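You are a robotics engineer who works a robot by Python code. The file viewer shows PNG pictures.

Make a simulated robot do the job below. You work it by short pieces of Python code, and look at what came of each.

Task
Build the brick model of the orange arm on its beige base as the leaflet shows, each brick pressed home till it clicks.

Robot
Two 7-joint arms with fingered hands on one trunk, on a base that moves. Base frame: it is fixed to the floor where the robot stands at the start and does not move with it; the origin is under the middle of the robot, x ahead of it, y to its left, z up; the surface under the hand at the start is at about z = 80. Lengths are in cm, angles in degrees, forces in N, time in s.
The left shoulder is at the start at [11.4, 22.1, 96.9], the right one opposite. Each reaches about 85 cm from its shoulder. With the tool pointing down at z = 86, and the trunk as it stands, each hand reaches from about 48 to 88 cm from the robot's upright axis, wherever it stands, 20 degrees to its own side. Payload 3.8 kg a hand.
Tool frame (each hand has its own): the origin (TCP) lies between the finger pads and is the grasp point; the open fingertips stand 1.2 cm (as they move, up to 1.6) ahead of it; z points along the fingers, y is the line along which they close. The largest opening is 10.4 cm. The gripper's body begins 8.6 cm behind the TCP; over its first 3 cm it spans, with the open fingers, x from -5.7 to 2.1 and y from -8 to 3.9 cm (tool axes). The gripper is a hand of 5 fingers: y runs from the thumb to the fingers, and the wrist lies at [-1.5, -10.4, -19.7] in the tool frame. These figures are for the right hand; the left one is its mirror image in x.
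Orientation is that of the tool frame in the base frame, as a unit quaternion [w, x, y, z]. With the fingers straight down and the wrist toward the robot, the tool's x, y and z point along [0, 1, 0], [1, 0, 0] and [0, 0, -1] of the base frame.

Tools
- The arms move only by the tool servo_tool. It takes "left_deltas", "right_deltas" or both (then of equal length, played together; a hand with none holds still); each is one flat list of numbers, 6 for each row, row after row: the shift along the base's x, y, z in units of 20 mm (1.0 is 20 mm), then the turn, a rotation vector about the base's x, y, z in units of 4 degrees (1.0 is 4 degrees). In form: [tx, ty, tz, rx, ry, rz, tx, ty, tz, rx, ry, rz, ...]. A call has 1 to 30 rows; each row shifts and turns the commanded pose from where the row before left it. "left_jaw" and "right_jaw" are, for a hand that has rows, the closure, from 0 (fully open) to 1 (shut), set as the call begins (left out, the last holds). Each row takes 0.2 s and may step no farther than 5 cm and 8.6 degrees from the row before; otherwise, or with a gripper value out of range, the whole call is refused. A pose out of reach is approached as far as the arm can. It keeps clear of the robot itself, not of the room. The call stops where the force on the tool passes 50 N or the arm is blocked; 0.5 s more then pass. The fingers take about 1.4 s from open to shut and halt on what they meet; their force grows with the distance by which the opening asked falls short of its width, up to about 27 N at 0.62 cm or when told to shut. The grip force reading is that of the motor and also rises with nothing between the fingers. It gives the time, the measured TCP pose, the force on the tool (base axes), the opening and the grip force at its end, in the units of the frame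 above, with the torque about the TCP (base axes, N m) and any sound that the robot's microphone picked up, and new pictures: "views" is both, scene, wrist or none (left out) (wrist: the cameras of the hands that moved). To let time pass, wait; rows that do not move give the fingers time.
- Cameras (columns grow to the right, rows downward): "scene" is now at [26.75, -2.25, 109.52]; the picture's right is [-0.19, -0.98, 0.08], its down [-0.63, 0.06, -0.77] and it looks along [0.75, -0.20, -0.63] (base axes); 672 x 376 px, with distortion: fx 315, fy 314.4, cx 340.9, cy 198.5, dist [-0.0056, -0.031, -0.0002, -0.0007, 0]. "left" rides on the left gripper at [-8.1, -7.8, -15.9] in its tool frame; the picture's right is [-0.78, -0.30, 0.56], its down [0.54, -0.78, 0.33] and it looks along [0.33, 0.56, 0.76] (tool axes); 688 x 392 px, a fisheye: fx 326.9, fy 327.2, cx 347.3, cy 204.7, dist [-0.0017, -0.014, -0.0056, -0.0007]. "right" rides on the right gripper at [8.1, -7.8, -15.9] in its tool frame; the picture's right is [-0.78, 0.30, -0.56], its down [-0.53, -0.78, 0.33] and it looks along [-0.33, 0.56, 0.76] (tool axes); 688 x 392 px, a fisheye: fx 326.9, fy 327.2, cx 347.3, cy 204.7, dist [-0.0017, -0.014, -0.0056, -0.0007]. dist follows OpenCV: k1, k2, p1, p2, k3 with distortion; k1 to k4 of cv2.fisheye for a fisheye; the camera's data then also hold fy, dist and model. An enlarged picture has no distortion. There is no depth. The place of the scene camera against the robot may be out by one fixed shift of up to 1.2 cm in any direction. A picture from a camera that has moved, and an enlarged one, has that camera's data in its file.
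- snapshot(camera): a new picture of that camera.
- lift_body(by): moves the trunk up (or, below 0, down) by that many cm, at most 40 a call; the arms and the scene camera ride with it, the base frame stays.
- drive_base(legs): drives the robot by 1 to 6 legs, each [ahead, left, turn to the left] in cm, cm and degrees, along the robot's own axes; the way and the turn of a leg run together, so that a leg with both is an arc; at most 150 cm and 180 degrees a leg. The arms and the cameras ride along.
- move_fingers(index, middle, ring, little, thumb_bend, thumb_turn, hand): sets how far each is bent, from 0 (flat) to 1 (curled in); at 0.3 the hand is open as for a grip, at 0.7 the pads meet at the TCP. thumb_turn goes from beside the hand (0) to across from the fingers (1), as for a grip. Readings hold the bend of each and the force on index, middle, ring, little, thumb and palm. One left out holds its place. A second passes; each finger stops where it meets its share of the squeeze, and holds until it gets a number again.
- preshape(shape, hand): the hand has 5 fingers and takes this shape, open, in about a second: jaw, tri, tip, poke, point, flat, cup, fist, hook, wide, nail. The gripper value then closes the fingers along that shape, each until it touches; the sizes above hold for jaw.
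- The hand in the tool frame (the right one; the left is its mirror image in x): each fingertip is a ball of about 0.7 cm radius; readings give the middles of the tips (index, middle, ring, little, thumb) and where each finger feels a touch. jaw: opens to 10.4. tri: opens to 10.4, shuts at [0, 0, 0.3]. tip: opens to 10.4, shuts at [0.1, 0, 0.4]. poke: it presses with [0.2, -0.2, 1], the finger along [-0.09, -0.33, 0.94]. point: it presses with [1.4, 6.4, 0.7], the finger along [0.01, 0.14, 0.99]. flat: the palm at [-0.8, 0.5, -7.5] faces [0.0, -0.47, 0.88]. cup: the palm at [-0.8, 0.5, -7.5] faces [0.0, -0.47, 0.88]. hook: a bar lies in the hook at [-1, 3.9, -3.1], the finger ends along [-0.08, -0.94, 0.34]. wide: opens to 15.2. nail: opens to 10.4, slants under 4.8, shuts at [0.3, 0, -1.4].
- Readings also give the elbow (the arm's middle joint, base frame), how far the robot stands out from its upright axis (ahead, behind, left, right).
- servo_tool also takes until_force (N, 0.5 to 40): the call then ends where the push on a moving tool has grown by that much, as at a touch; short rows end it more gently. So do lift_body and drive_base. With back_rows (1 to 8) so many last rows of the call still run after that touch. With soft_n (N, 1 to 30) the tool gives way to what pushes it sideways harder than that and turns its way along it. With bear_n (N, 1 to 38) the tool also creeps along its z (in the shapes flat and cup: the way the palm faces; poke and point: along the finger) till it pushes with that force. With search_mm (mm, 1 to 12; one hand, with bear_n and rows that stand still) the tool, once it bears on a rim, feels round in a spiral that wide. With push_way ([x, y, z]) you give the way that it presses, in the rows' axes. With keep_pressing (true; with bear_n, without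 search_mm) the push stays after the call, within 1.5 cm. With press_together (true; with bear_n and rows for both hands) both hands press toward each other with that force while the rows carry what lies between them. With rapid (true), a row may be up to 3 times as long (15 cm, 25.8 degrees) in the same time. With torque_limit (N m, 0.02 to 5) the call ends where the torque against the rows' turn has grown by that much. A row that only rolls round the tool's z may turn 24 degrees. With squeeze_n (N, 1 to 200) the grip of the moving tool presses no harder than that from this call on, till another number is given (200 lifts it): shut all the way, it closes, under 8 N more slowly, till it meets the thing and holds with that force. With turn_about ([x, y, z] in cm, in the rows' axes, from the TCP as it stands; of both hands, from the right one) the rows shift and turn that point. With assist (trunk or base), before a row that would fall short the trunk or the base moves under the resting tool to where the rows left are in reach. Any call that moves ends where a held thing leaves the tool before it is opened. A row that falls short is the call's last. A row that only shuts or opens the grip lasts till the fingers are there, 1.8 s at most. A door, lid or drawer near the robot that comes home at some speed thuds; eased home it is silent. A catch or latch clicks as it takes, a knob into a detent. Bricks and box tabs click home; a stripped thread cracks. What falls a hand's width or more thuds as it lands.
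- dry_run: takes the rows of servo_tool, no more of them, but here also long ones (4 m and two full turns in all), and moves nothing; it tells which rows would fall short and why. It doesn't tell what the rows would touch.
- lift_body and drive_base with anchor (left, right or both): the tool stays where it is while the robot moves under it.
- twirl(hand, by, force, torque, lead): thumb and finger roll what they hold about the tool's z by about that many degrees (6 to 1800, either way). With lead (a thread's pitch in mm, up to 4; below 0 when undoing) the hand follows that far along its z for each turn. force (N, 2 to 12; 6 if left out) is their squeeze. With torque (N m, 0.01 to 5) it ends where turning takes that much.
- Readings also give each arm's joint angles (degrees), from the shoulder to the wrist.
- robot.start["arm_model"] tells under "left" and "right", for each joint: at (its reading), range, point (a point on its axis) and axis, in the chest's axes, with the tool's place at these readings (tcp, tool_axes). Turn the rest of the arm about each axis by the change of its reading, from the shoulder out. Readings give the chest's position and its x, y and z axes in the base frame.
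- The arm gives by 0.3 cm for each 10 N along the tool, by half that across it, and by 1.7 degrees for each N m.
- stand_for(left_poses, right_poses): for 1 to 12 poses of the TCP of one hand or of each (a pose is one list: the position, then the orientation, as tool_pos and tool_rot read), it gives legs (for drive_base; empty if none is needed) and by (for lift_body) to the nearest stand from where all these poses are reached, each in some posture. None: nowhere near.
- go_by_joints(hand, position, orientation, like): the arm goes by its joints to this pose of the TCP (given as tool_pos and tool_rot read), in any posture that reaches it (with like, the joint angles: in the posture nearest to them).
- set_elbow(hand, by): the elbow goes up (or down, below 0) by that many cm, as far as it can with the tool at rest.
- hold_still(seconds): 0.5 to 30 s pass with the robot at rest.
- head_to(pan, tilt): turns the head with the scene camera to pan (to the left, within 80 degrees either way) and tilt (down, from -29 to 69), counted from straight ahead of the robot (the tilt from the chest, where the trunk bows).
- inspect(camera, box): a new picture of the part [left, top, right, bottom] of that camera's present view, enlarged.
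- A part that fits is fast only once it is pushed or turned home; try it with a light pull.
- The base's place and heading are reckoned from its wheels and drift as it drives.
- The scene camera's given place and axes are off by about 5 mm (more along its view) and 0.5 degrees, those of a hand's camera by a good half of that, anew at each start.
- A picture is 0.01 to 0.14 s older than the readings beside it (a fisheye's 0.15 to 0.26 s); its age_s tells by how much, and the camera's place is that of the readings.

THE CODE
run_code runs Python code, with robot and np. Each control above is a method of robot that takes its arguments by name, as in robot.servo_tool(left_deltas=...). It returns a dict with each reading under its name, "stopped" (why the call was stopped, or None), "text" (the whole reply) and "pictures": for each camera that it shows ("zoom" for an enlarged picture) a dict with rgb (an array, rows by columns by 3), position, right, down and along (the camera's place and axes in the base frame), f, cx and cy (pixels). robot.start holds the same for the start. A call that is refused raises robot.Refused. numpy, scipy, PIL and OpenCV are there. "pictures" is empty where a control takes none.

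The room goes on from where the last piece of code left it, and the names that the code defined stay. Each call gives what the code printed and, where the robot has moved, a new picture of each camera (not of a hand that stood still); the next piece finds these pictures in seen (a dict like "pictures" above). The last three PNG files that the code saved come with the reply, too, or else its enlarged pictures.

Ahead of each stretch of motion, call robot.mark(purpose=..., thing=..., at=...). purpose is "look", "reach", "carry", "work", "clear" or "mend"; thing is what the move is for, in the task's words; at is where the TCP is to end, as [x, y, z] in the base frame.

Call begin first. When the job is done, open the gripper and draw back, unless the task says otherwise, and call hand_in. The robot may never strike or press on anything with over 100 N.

Request:
begin()

```text
The code runs in /workdir/runs/start0.
time: 0.0
left_tool_pos: [50.01, 22.21, 105.38]
left_tool_rot: [-0.001, 0.707, 0.708, -0.001]
left_ft_force: [0.0, -0.2, 0.1]
left_torque: [0.02, 0.01, 0.0]
left_gripper_width: 10.37
left_grip_force: 0.0
left_shape: jaw
left_bend: [0.3, 0.3, 0.3, 0.3, 0.3, 0.97]
left_finger forces: [0.0, 0.1, 0.0, 0.1, 0.0, 0.0]
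left_fingertips: [[-0.65, 5.8, 0.24], [1.06, 5.85, 0.38], [2.78, 6.02, 0.05], [4.23, 5.71, -1.88], [0.02, -5.95, 0.21]]
left_joint angles: [118.1, 53.4, -44.0, 111.6, 80.0, -115.2, 48.8]
left_elbow: [29.92, 44.27, 101.22]
right_tool_pos: [52.23, -21.22, 104.26]
right_tool_rot: [0.0, 0.708, 0.706, 0.0]
right_ft_force: [0.7, 0.5, -0.3]
right_torque: [0.02, 0.02, 0.0]
right_gripper_width: 10.37
right_grip_force: 0.0
right_shape: jaw
right_bend: [0.3, 0.3, 0.3, 0.3, 0.3, 0.97]
right_finger forces: [0.0, 0.0, 0.0, 0.1, 0.1, 0.0]
right_fingertips: [[0.62, 5.8, 0.31], [-1.15, 5.88, 0.3], [-2.76, 5.87, 0.0], [-4.31, 5.74, -1.96], [0.05, -5.86, 0.23]]
right_joint angles: [114.1, 49.3, -42.3, 109.5, 74.6, -115.2, 47.5]
right_elbow: [31.63, -42.87, 100.3]
trunk travel left (down, up): [-7.5, 38.1]
robot x, y, heading: [-0.08, -0.16, 0.1]
stands out: [59.9, 31.6, 52.2, 50.9]
chest position: [7.8, 0.04, 98.52]
chest axes: [[0.9295, 0.0, -0.3689], [0.0, 1.0, 0.0], [0.3689, 0.0, 0.9295]]
head pan, tilt: [-12.0, 18.2]
at 0 s; pictures: scene, right, left
```

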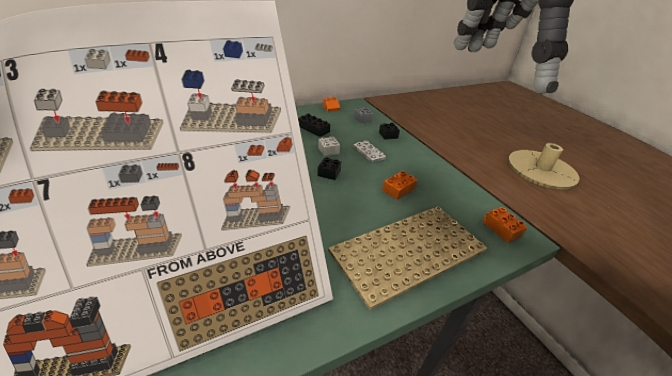

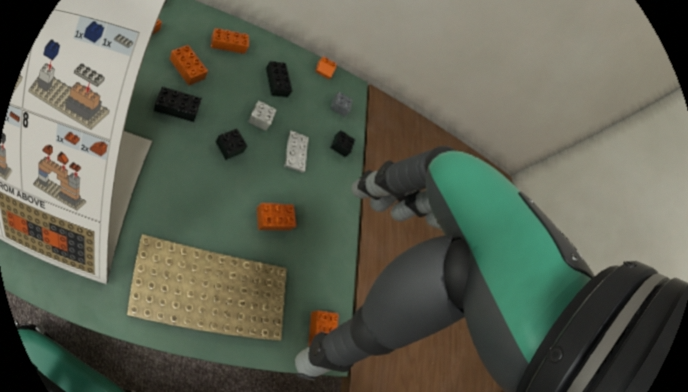

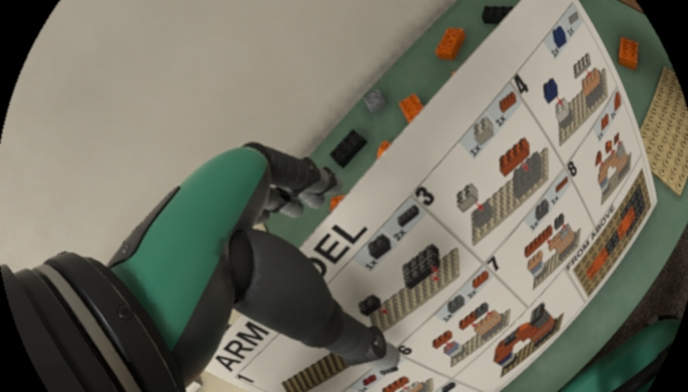

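```python
import numpy as np, cv2, os
from PIL import Image
print(robot.start.keys())
print({k:(v if k!='rgb' else v.shape) for k,v in robot.start['pictures']['scene'].items()})
print(robot.start['arm_model'])
r=robot.inspect(camera='scene', box=[130,220,340,370])
print({k:(v if k!='rgb' else v.shape) for k,v in r['pictures']['zoom'].items()})
print(r['text'])
r=robot.inspect(camera='scene', box=[290,80,560,320])
print(os.getcwd(), os.listdir('.'))
```

```text
dict_keys(['stopped', 'text', 'time', 'left_tool_pos', 'left_tool_rot', 'left_ft_force', 'left_torque', 'left_gripper_width', 'left_grip_force', 'left_shape', 'left_bend', 'left_finger forces', 'left_fingertips', 'left_joint angles', 'left_elbow', 'right_tool_pos', 'right_tool_rot', 'right_ft_force', 'right_torque', 'right_gripper_width', 'right_grip_force', 'right_shape', 'right_bend', 'right_finger forces', 'right_fingertips', 'right_joint angles', 'right_elbow', 'trunk travel left (down, up)', 'robot x, y, heading', 'stands out', 'chest position', 'chest axes', 'head pan, tilt', 'pictures', 'arm_model'])
{'position': array([ 26.75,  -2.25, 109.52]), 'right': array([-0.1933, -0.9781,  0.0767]), 'down': array([-0.6341,  0.0648, -0.7705]), 'along': array([ 0.7487, -0.1976, -0.6328]), 'f': 315.0, 'cx': 340.9, 'cy': 198.5, 'fy': 314.4, 'dist': array([-0.0056, -0.031 , -0.0002, -0.0007,  0.    ]), 'model': 'radial', 'age_s': 0.044, 'rgb': (376, 672, 3)}
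{'left': {'at': [118.09, 53.35, -43.99, 111.62, 79.98, -115.17, 48.85], 'range': [[-66.0, 170.0], [-23.0, 147.0], [-147.0, 147.0], [2.0, 144.0], [-164.0, 164.0], [-115.0, 115.0], [-172.0, 172.0]], 'point': [[3.96, 15.21, 0.01], [3.96, 22.11, 0.01], [8.57, 29.14, 2.48], [19.78, 44.31, 10.88], [20.85, 38.92, 20.3], [19.68, 23.73, 36.59], [24.38, 23.73, 33.72]], 'axis': [[0.0, -1.0, 0.0], [-0.4712, 0.0, 0.882], [-0.5265, -0.8023, -0.2813], [0.8364, -0.4294, -0.3407], [0.0522, 0.6811, -0.7303], [-0.3919, -0.6587, -0.6423], [-0.8535, -0.0003, 0.521]], 'slides': [False, False, False, False, False, False, False], 'tcp': [36.66, 22.23, 22.09], 'tool_axes': [[-0.0007, 1.0, -0.0006], [0.9298, 0.0009, 0.3681], [0.3681, -0.0003, -0.9298]]}, 'right': {'at': [114.15, 49.29, -42.34, 109.52, 74.56, -115.17, 47.5], 'range': [[-66.0, 170.0], [-23.0, 147.0], [-147.0, 147.0], [2.0, 144.0], [-164.0, 164.0], [-115.0, 115.0], [-172.0, 172.0]], 'point': [[3.96, -15.21, 0.01], [3.96, -22.11, 0.01], [9.17, -28.75, 2.35], [21.82, -42.95, 10.43], [23.16, -37.62, 19.85], [22.16, -22.74, 36.43], [26.86, -22.74, 33.56]], 'axis': [[0.0, -1.0, 0.0], [0.4095, 0.0, -0.9123], [0.5951, -0.758, 0.2671], [-0.7869, -0.4821, 0.3851], [-0.045, 0.6673, 0.7434], [0.3836, -0.6756, 0.6296], [0.854, 0.0, -0.5203]], 'slides': [False, False, False, False, False, False, False], 'tcp': [39.14, -21.24, 21.95], 'tool_axes': [[0.0, 1.0, 0.0], [0.9295, 0.0, 0.3689], [0.3689, 0.0, -0.9295]]}}
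{'position': array([ 26.75,  -2.25, 109.52]), 'right': array([-0.1933, -0.9781,  0.0767]), 'down': array([-0.6341,  0.0648, -0.7705]), 'along': array([ 0.7487, -0.1976, -0.6328]), 'f': 770.9, 'cx': 600.7, 'cy': -52.7, 'age_s': 0.044, 'rgb': (378, 672, 3)}
2.45 times; it has an f, cx and cy of its own
/workdir/runs/start0 ['now.json', '.link', '.new', '.mark', '.shown', 'printed.txt', 'pics']
at 0 s; pictures: 002_zoom.png, 003_zoom.png
```

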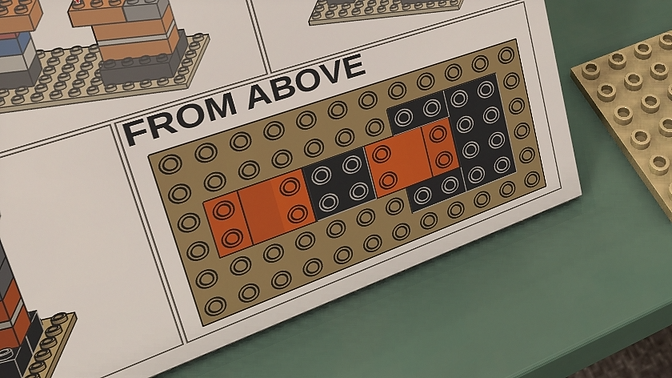

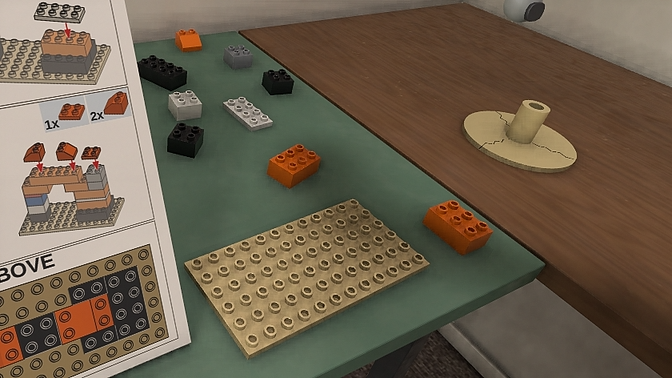

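```python
S0=robot.start['pictures']
robot.mark(purpose='look', thing='leaflet', at=[52.2,-21.2,104.3])
r=robot.head_to(pan=32, tilt=15)
print(r['text'])
S1=r['pictures']['scene']
```

```text
time: 1.5
left_tool_pos: [50.0, 22.21, 105.38]
left_tool_rot: [-0.001, 0.707, 0.708, -0.001]
left_ft_force: [-0.2, 0.4, -0.2]
left_torque: [-0.01, 0.02, -0.01]
left_gripper_width: 10.37
left_grip_force: 0.1
left_shape: jaw
left_bend: [0.3, 0.3, 0.3, 0.3, 0.3, 0.97]
left_finger forces: [0.0, 0.0, 0.1, 0.0, 0.0, 0.1]
left_fingertips: [[-0.65, 5.8, 0.24], [1.06, 5.85, 0.38], [2.78, 6.02, 0.05], [4.23, 5.71, -1.88], [0.02, -5.95, 0.21]]
left_joint angles: [118.1, 53.4, -44.0, 111.6, 80.0, -115.2, 48.9]
left_elbow: [29.92, 44.27, 101.22]
right_tool_pos: [52.23, -21.22, 104.26]
right_tool_rot: [0.0, 0.708, 0.706, 0.0]
right_ft_force: [-0.4, -0.4, -0.4]
right_torque: [0.0, 0.02, -0.01]
right_gripper_width: 10.37
right_grip_force: 0.0
right_shape: jaw
right_bend: [0.3, 0.3, 0.3, 0.3, 0.3, 0.97]
right_finger forces: [0.0, 0.0, 0.0, 0.0, 0.0, 0.1]
right_fingertips: [[0.62, 5.8, 0.31], [-1.15, 5.88, 0.3], [-2.76, 5.87, 0.0], [-4.31, 5.74, -1.96], [0.05, -5.86, 0.23]]
right_joint angles: [114.2, 49.3, -42.3, 109.5, 74.6, -115.2, 47.5]
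right_elbow: [31.63, -42.87, 100.3]
trunk travel left (down, up): [-7.5, 38.1]
robot x, y, heading: [-0.08, -0.16, 0.1]
stands out: [59.8, 31.6, 52.2, 50.9]
chest position: [7.79, 0.04, 98.52]
chest axes: [[0.9295, 0.0, -0.3689], [0.0, 1.0, 0.0], [0.3689, 0.0, 0.9295]]
head pan, tilt: [32.0, 15.0]
at 2 s; pictures: scene
```

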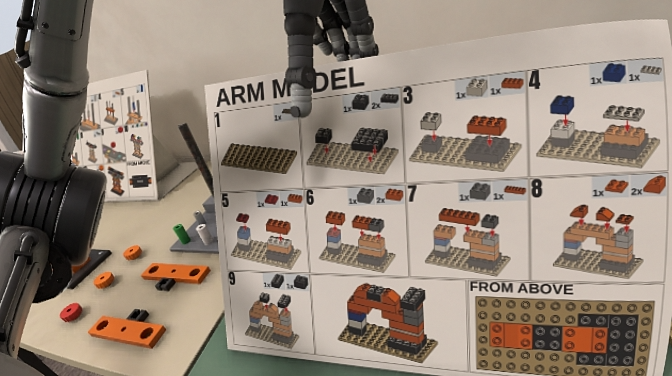

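```python
def zoom(cam,box):
    return robot.inspect(camera=cam, box=list(box))['pictures']['zoom']
def save(name,img):
    Image.fromarray(np.ascontiguousarray(img).astype(np.uint8)).save(name)
def up(img,k):
    return cv2.resize(img,None,fx=k,fy=k,interpolation=cv2.INTER_CUBIC)
Z={}
Z[2]=zoom('scene',[295,85,415,190])
Z[3]=zoom('scene',[400,70,535,185])
Z[4]=zoom('scene',[525,55,672,180])
for i in (2,3,4):
    print(Z[i]['rgb'].shape,Z[i]['f'])
    save(f's{i}.png',up(Z[i]['rgb'],2))
```

```text
(378, 672, 3) 1128.2
(378, 672, 3) 1017.7
(378, 672, 3) 856.3
at 2 s; pictures: s2.png, s3.png, s4.png
```

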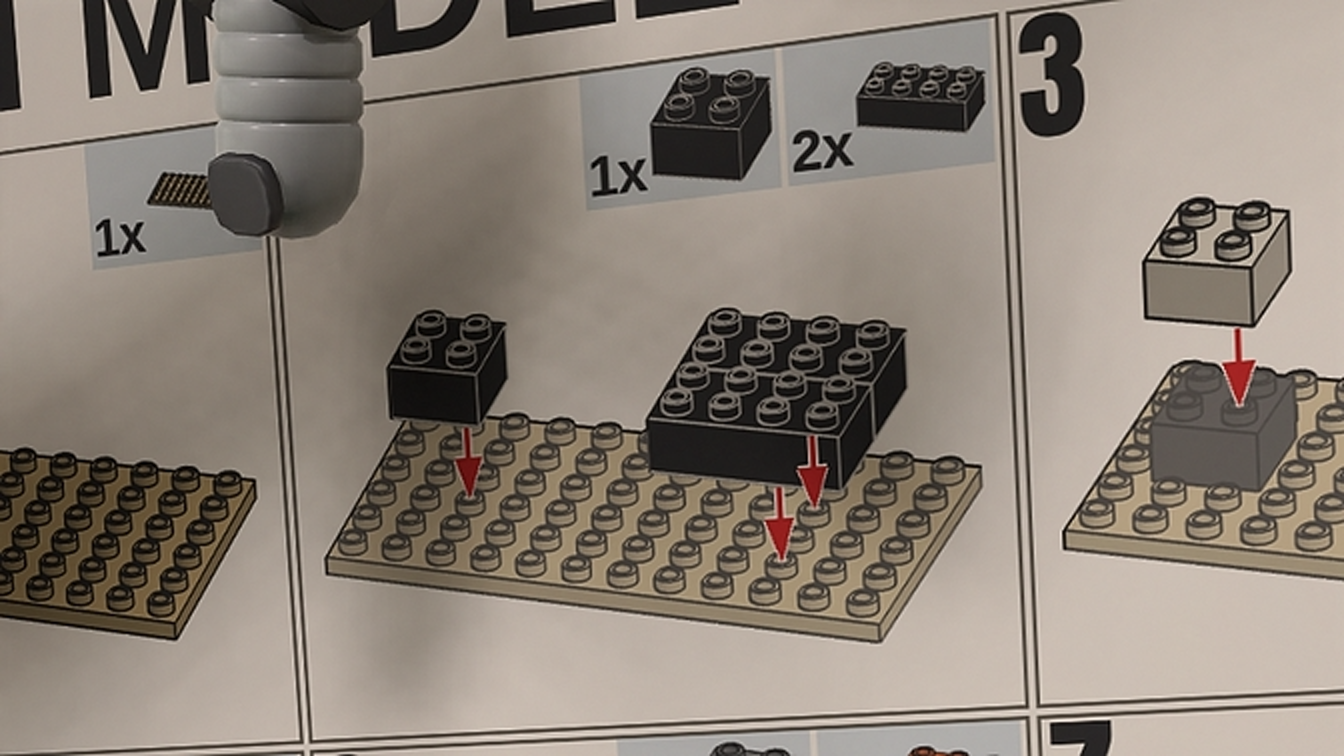

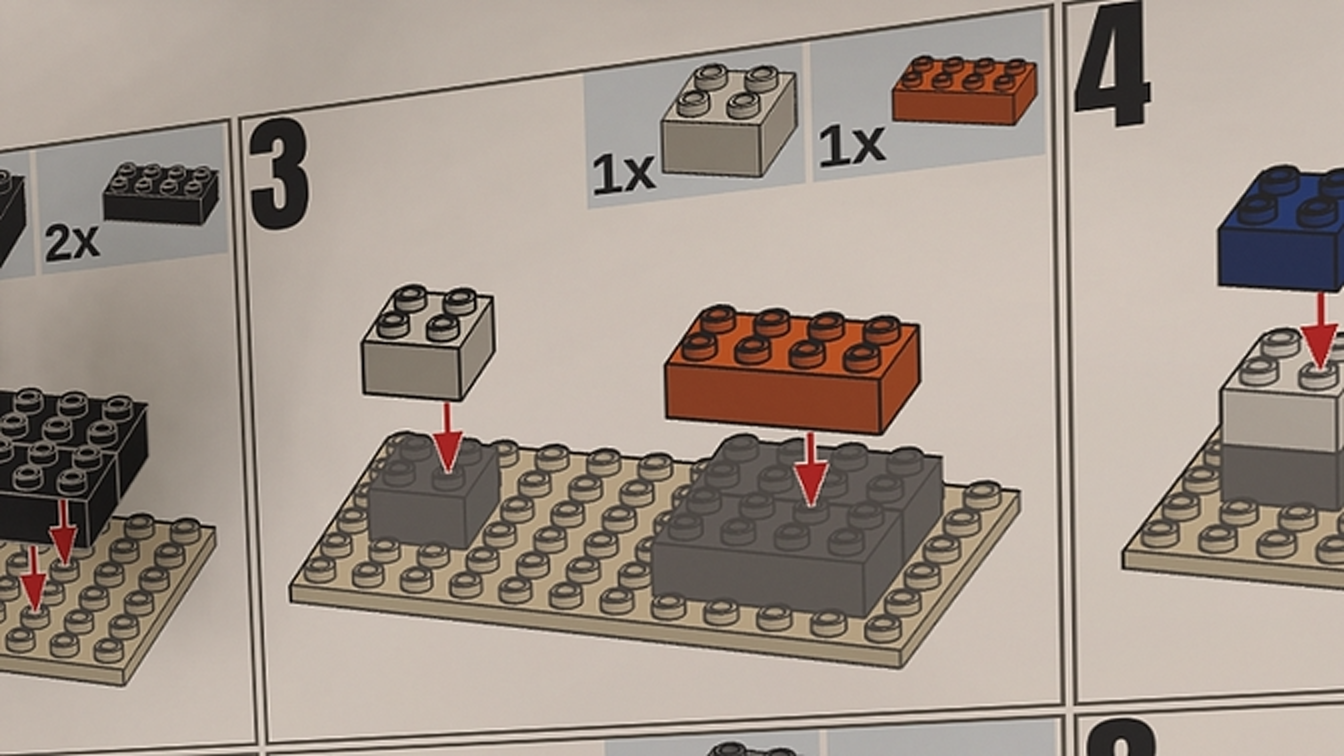

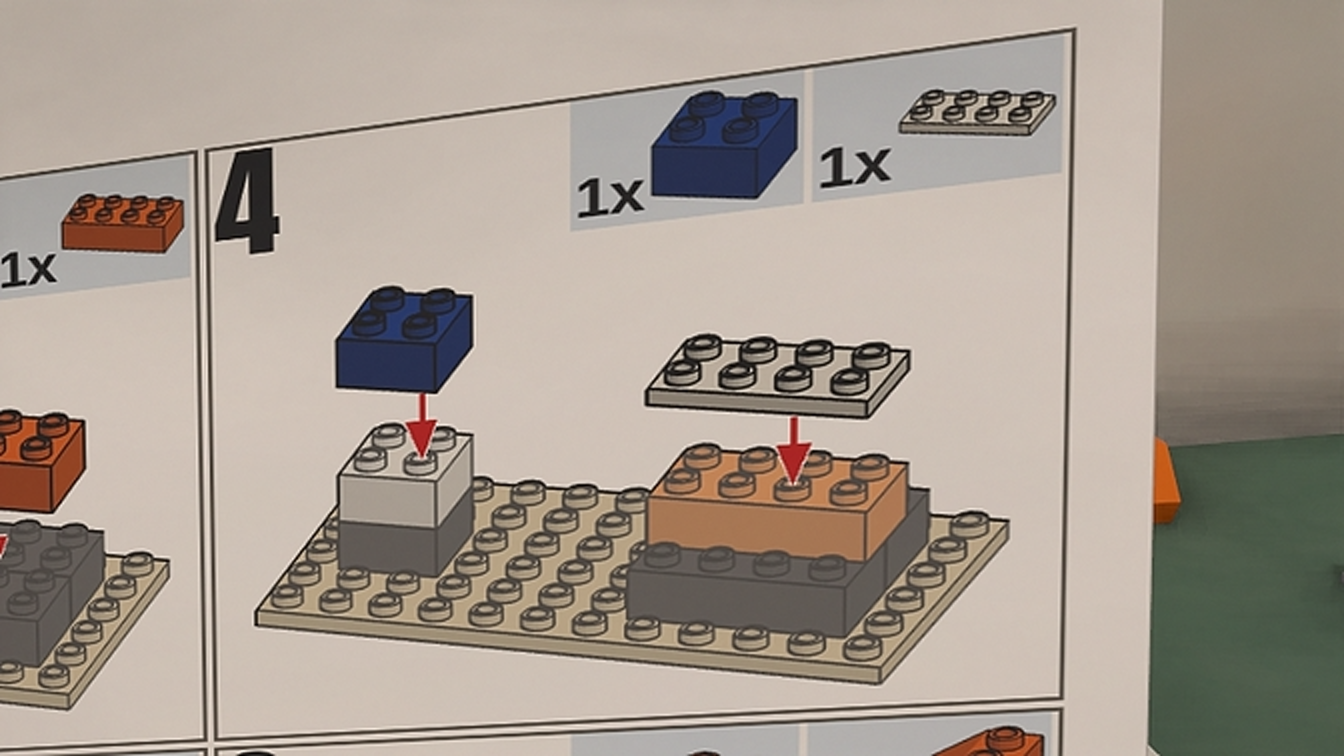

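```python
Z[5]=zoom('scene',[215,188,315,275])
Z[6]=zoom('scene',[300,185,410,277])
Z[7]=zoom('scene',[402,178,532,280])
for i in (5,6,7):
    save(f's{i}.png',up(Z[i]['rgb'],2))
```

```text
at 2 s; pictures: s5.png, s6.png, s7.png
```

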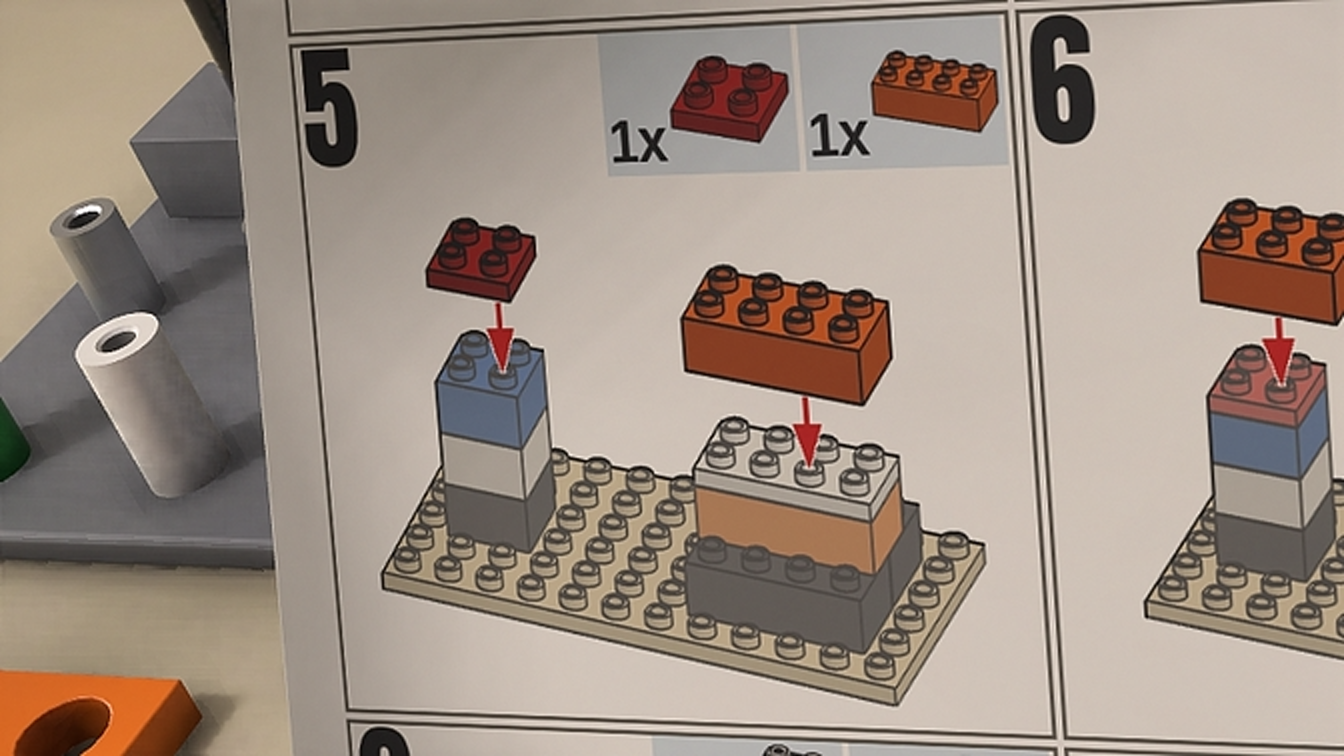

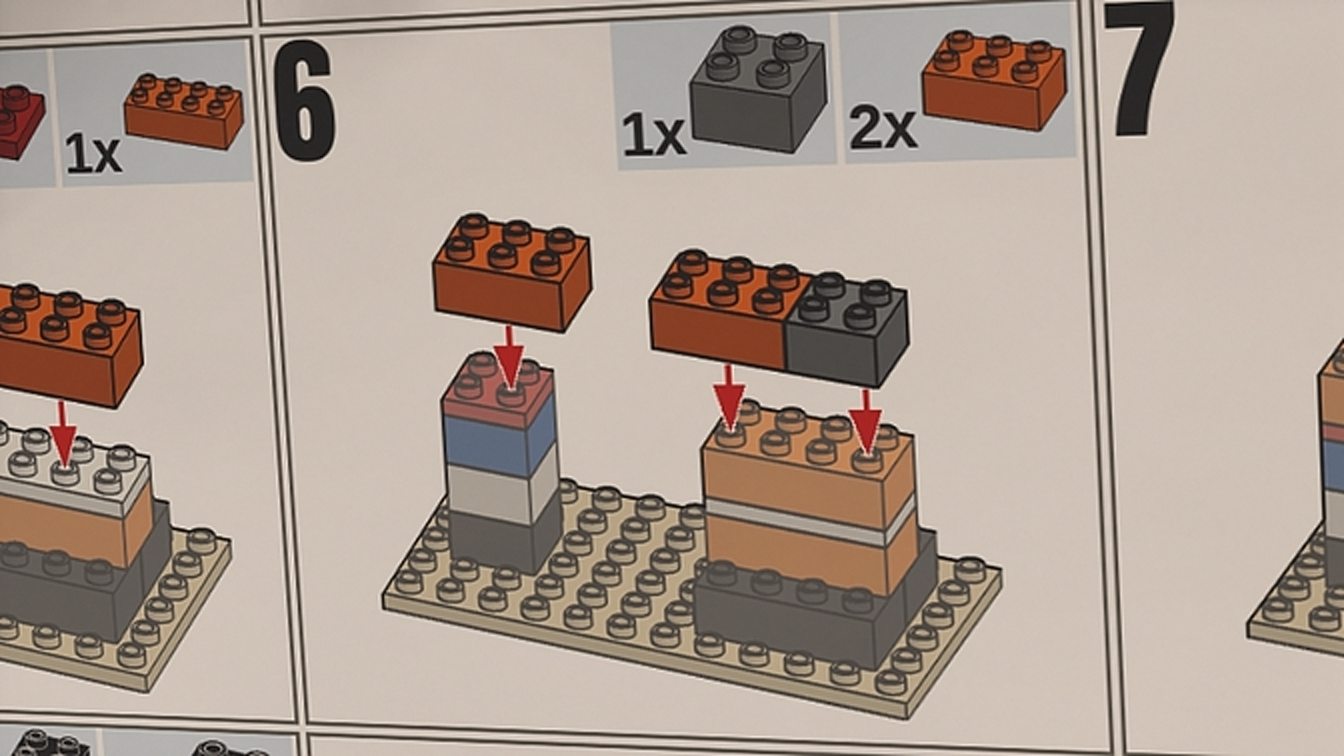

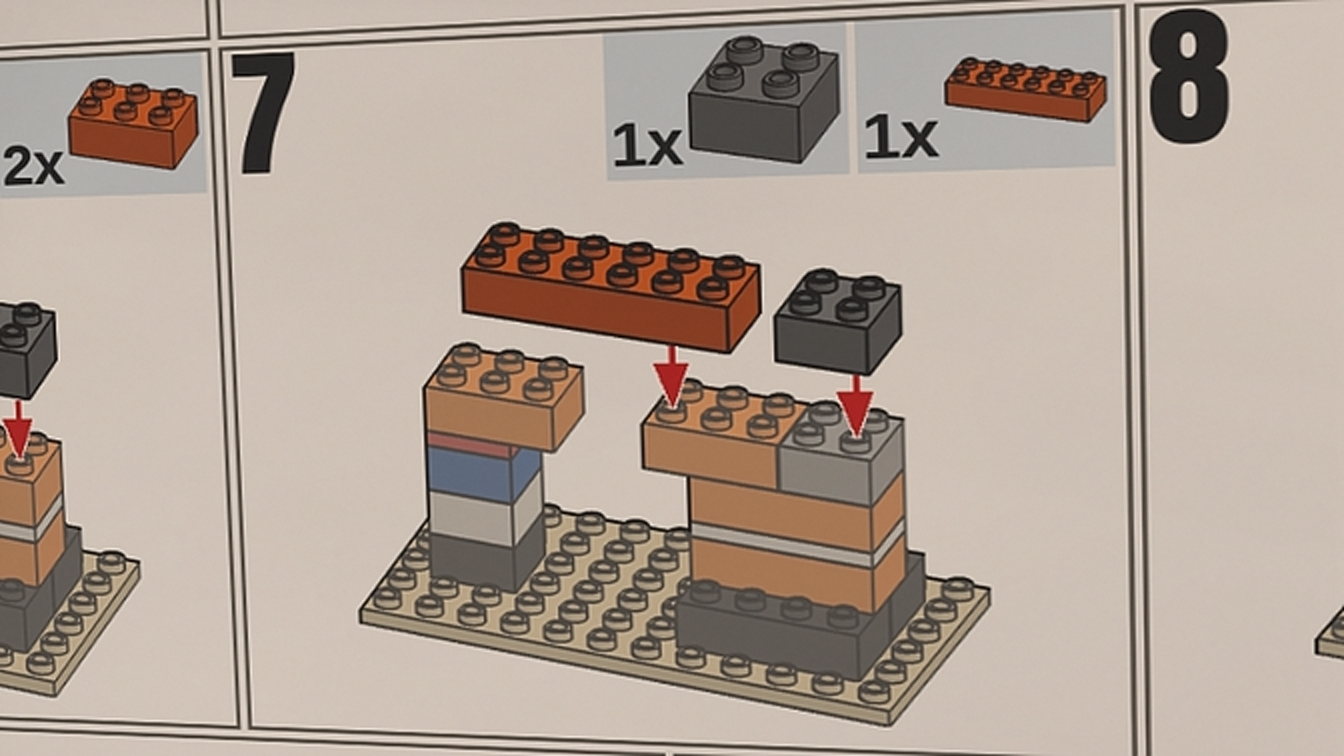

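```python
Z[8]=zoom('scene',[525,172,672,283])
Z[9]=zoom('scene',[222,268,322,356])
Z[10]=zoom('scene',[320,275,460,368])
for i in (8,9,10):
    save(f's{i}.png',up(Z[i]['rgb'],2))
```

```text
at 2 s; pictures: s8.png, s9.png, s10.png
```

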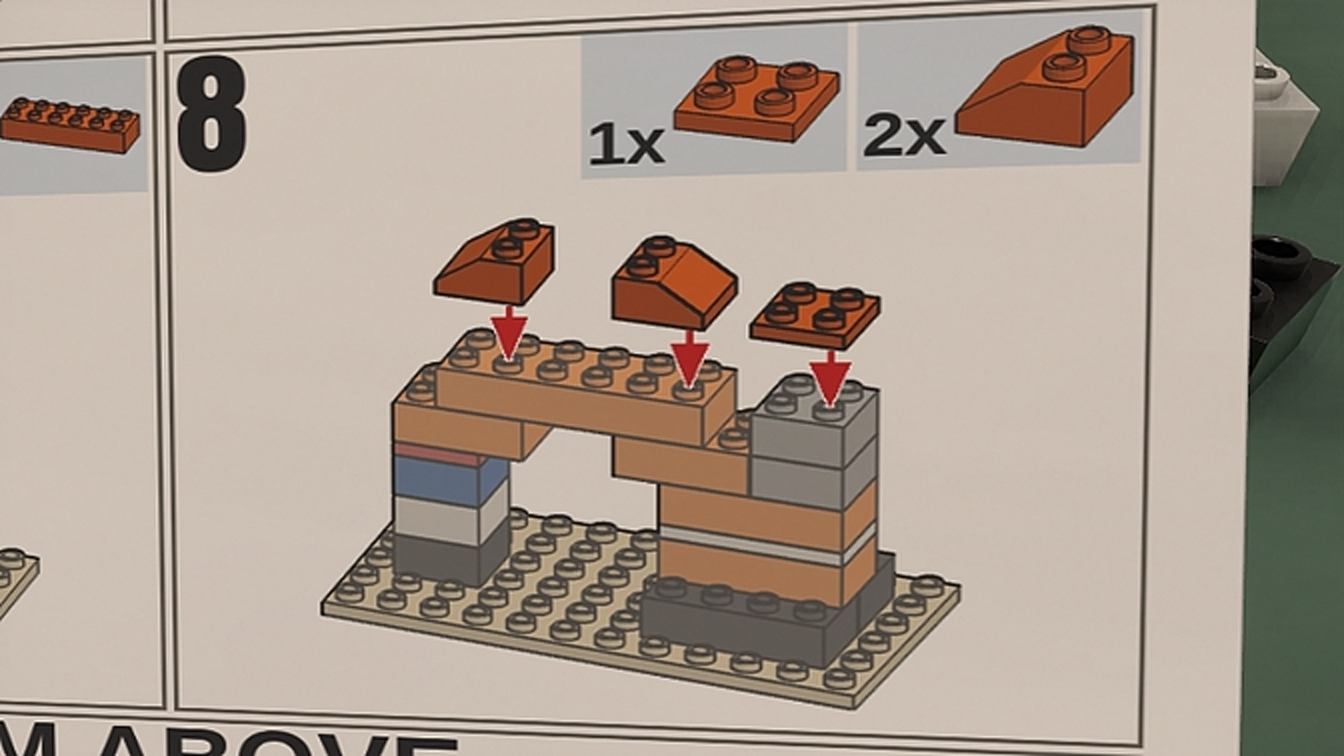

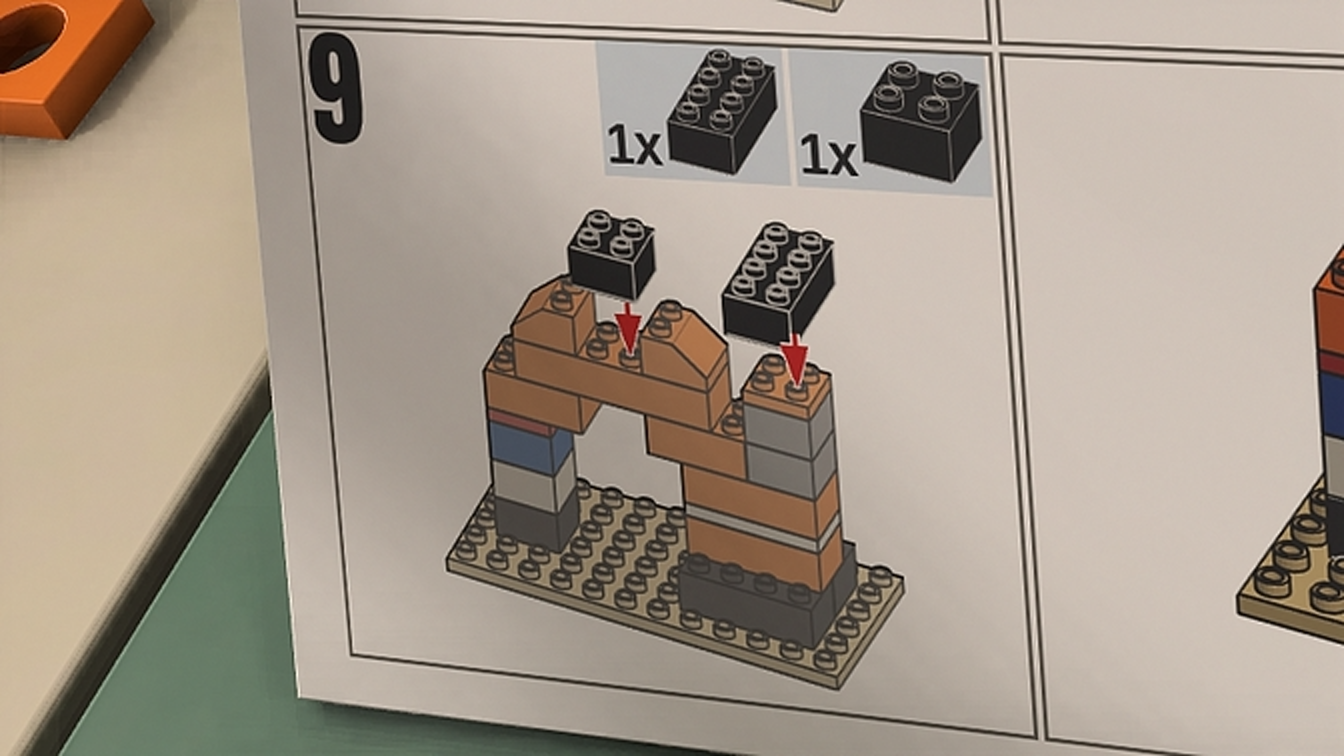

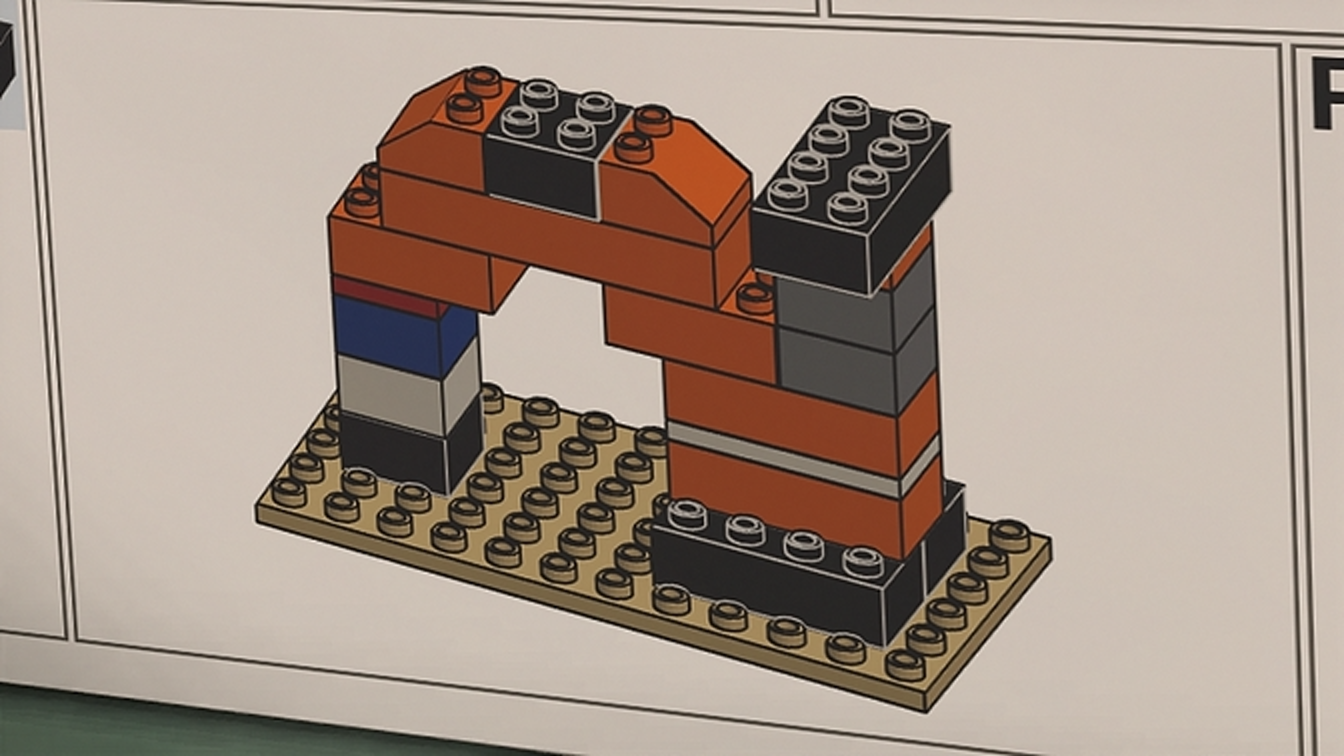

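```python
Z[11]=zoom('scene',[465,270,672,376])
save('s11.png',up(Z[11]['rgb'],2))
R0a=zoom('right',[130,0,380,190])
save('r0a.png',up(R0a['rgb'],2))
L0a=zoom('left',[290,0,540,220])
save('l0a.png',up(L0a['rgb'],2))
print({k:(v if k!='rgb' else v.shape) for k,v in R0a.items()})
print({k:(v if k!='rgb' else v.shape) for k,v in S0['right'].items()})
```

```text
{'position': array([ 44.35, -13.17, 120.19]), 'right': array([ 0.2957, -0.7768,  0.5561]), 'down': array([-0.7768, -0.5344, -0.3333]), 'along': array([ 0.556 , -0.3334, -0.7613]), 'f': 632.4, 'cx': 614.1, 'cy': 647.2, 'age_s': 0.229, 'rgb': (688, 688, 3)}
{'position': array([ 44.35, -13.17, 120.19]), 'right': array([ 0.2957, -0.7768,  0.5561]), 'down': array([-0.7769, -0.5343, -0.3333]), 'along': array([ 0.556 , -0.3334, -0.7614]), 'f': 326.9, 'cx': 347.3, 'cy': 204.7, 'fy': 327.2, 'dist': array([-0.0017, -0.014 , -0.0056, -0.0007]), 'model': 'fisheye', 'age_s': 0.224, 'rgb': (392, 688, 3)}
at 2 s; pictures: s11.png, r0a.png, l0a.png
```

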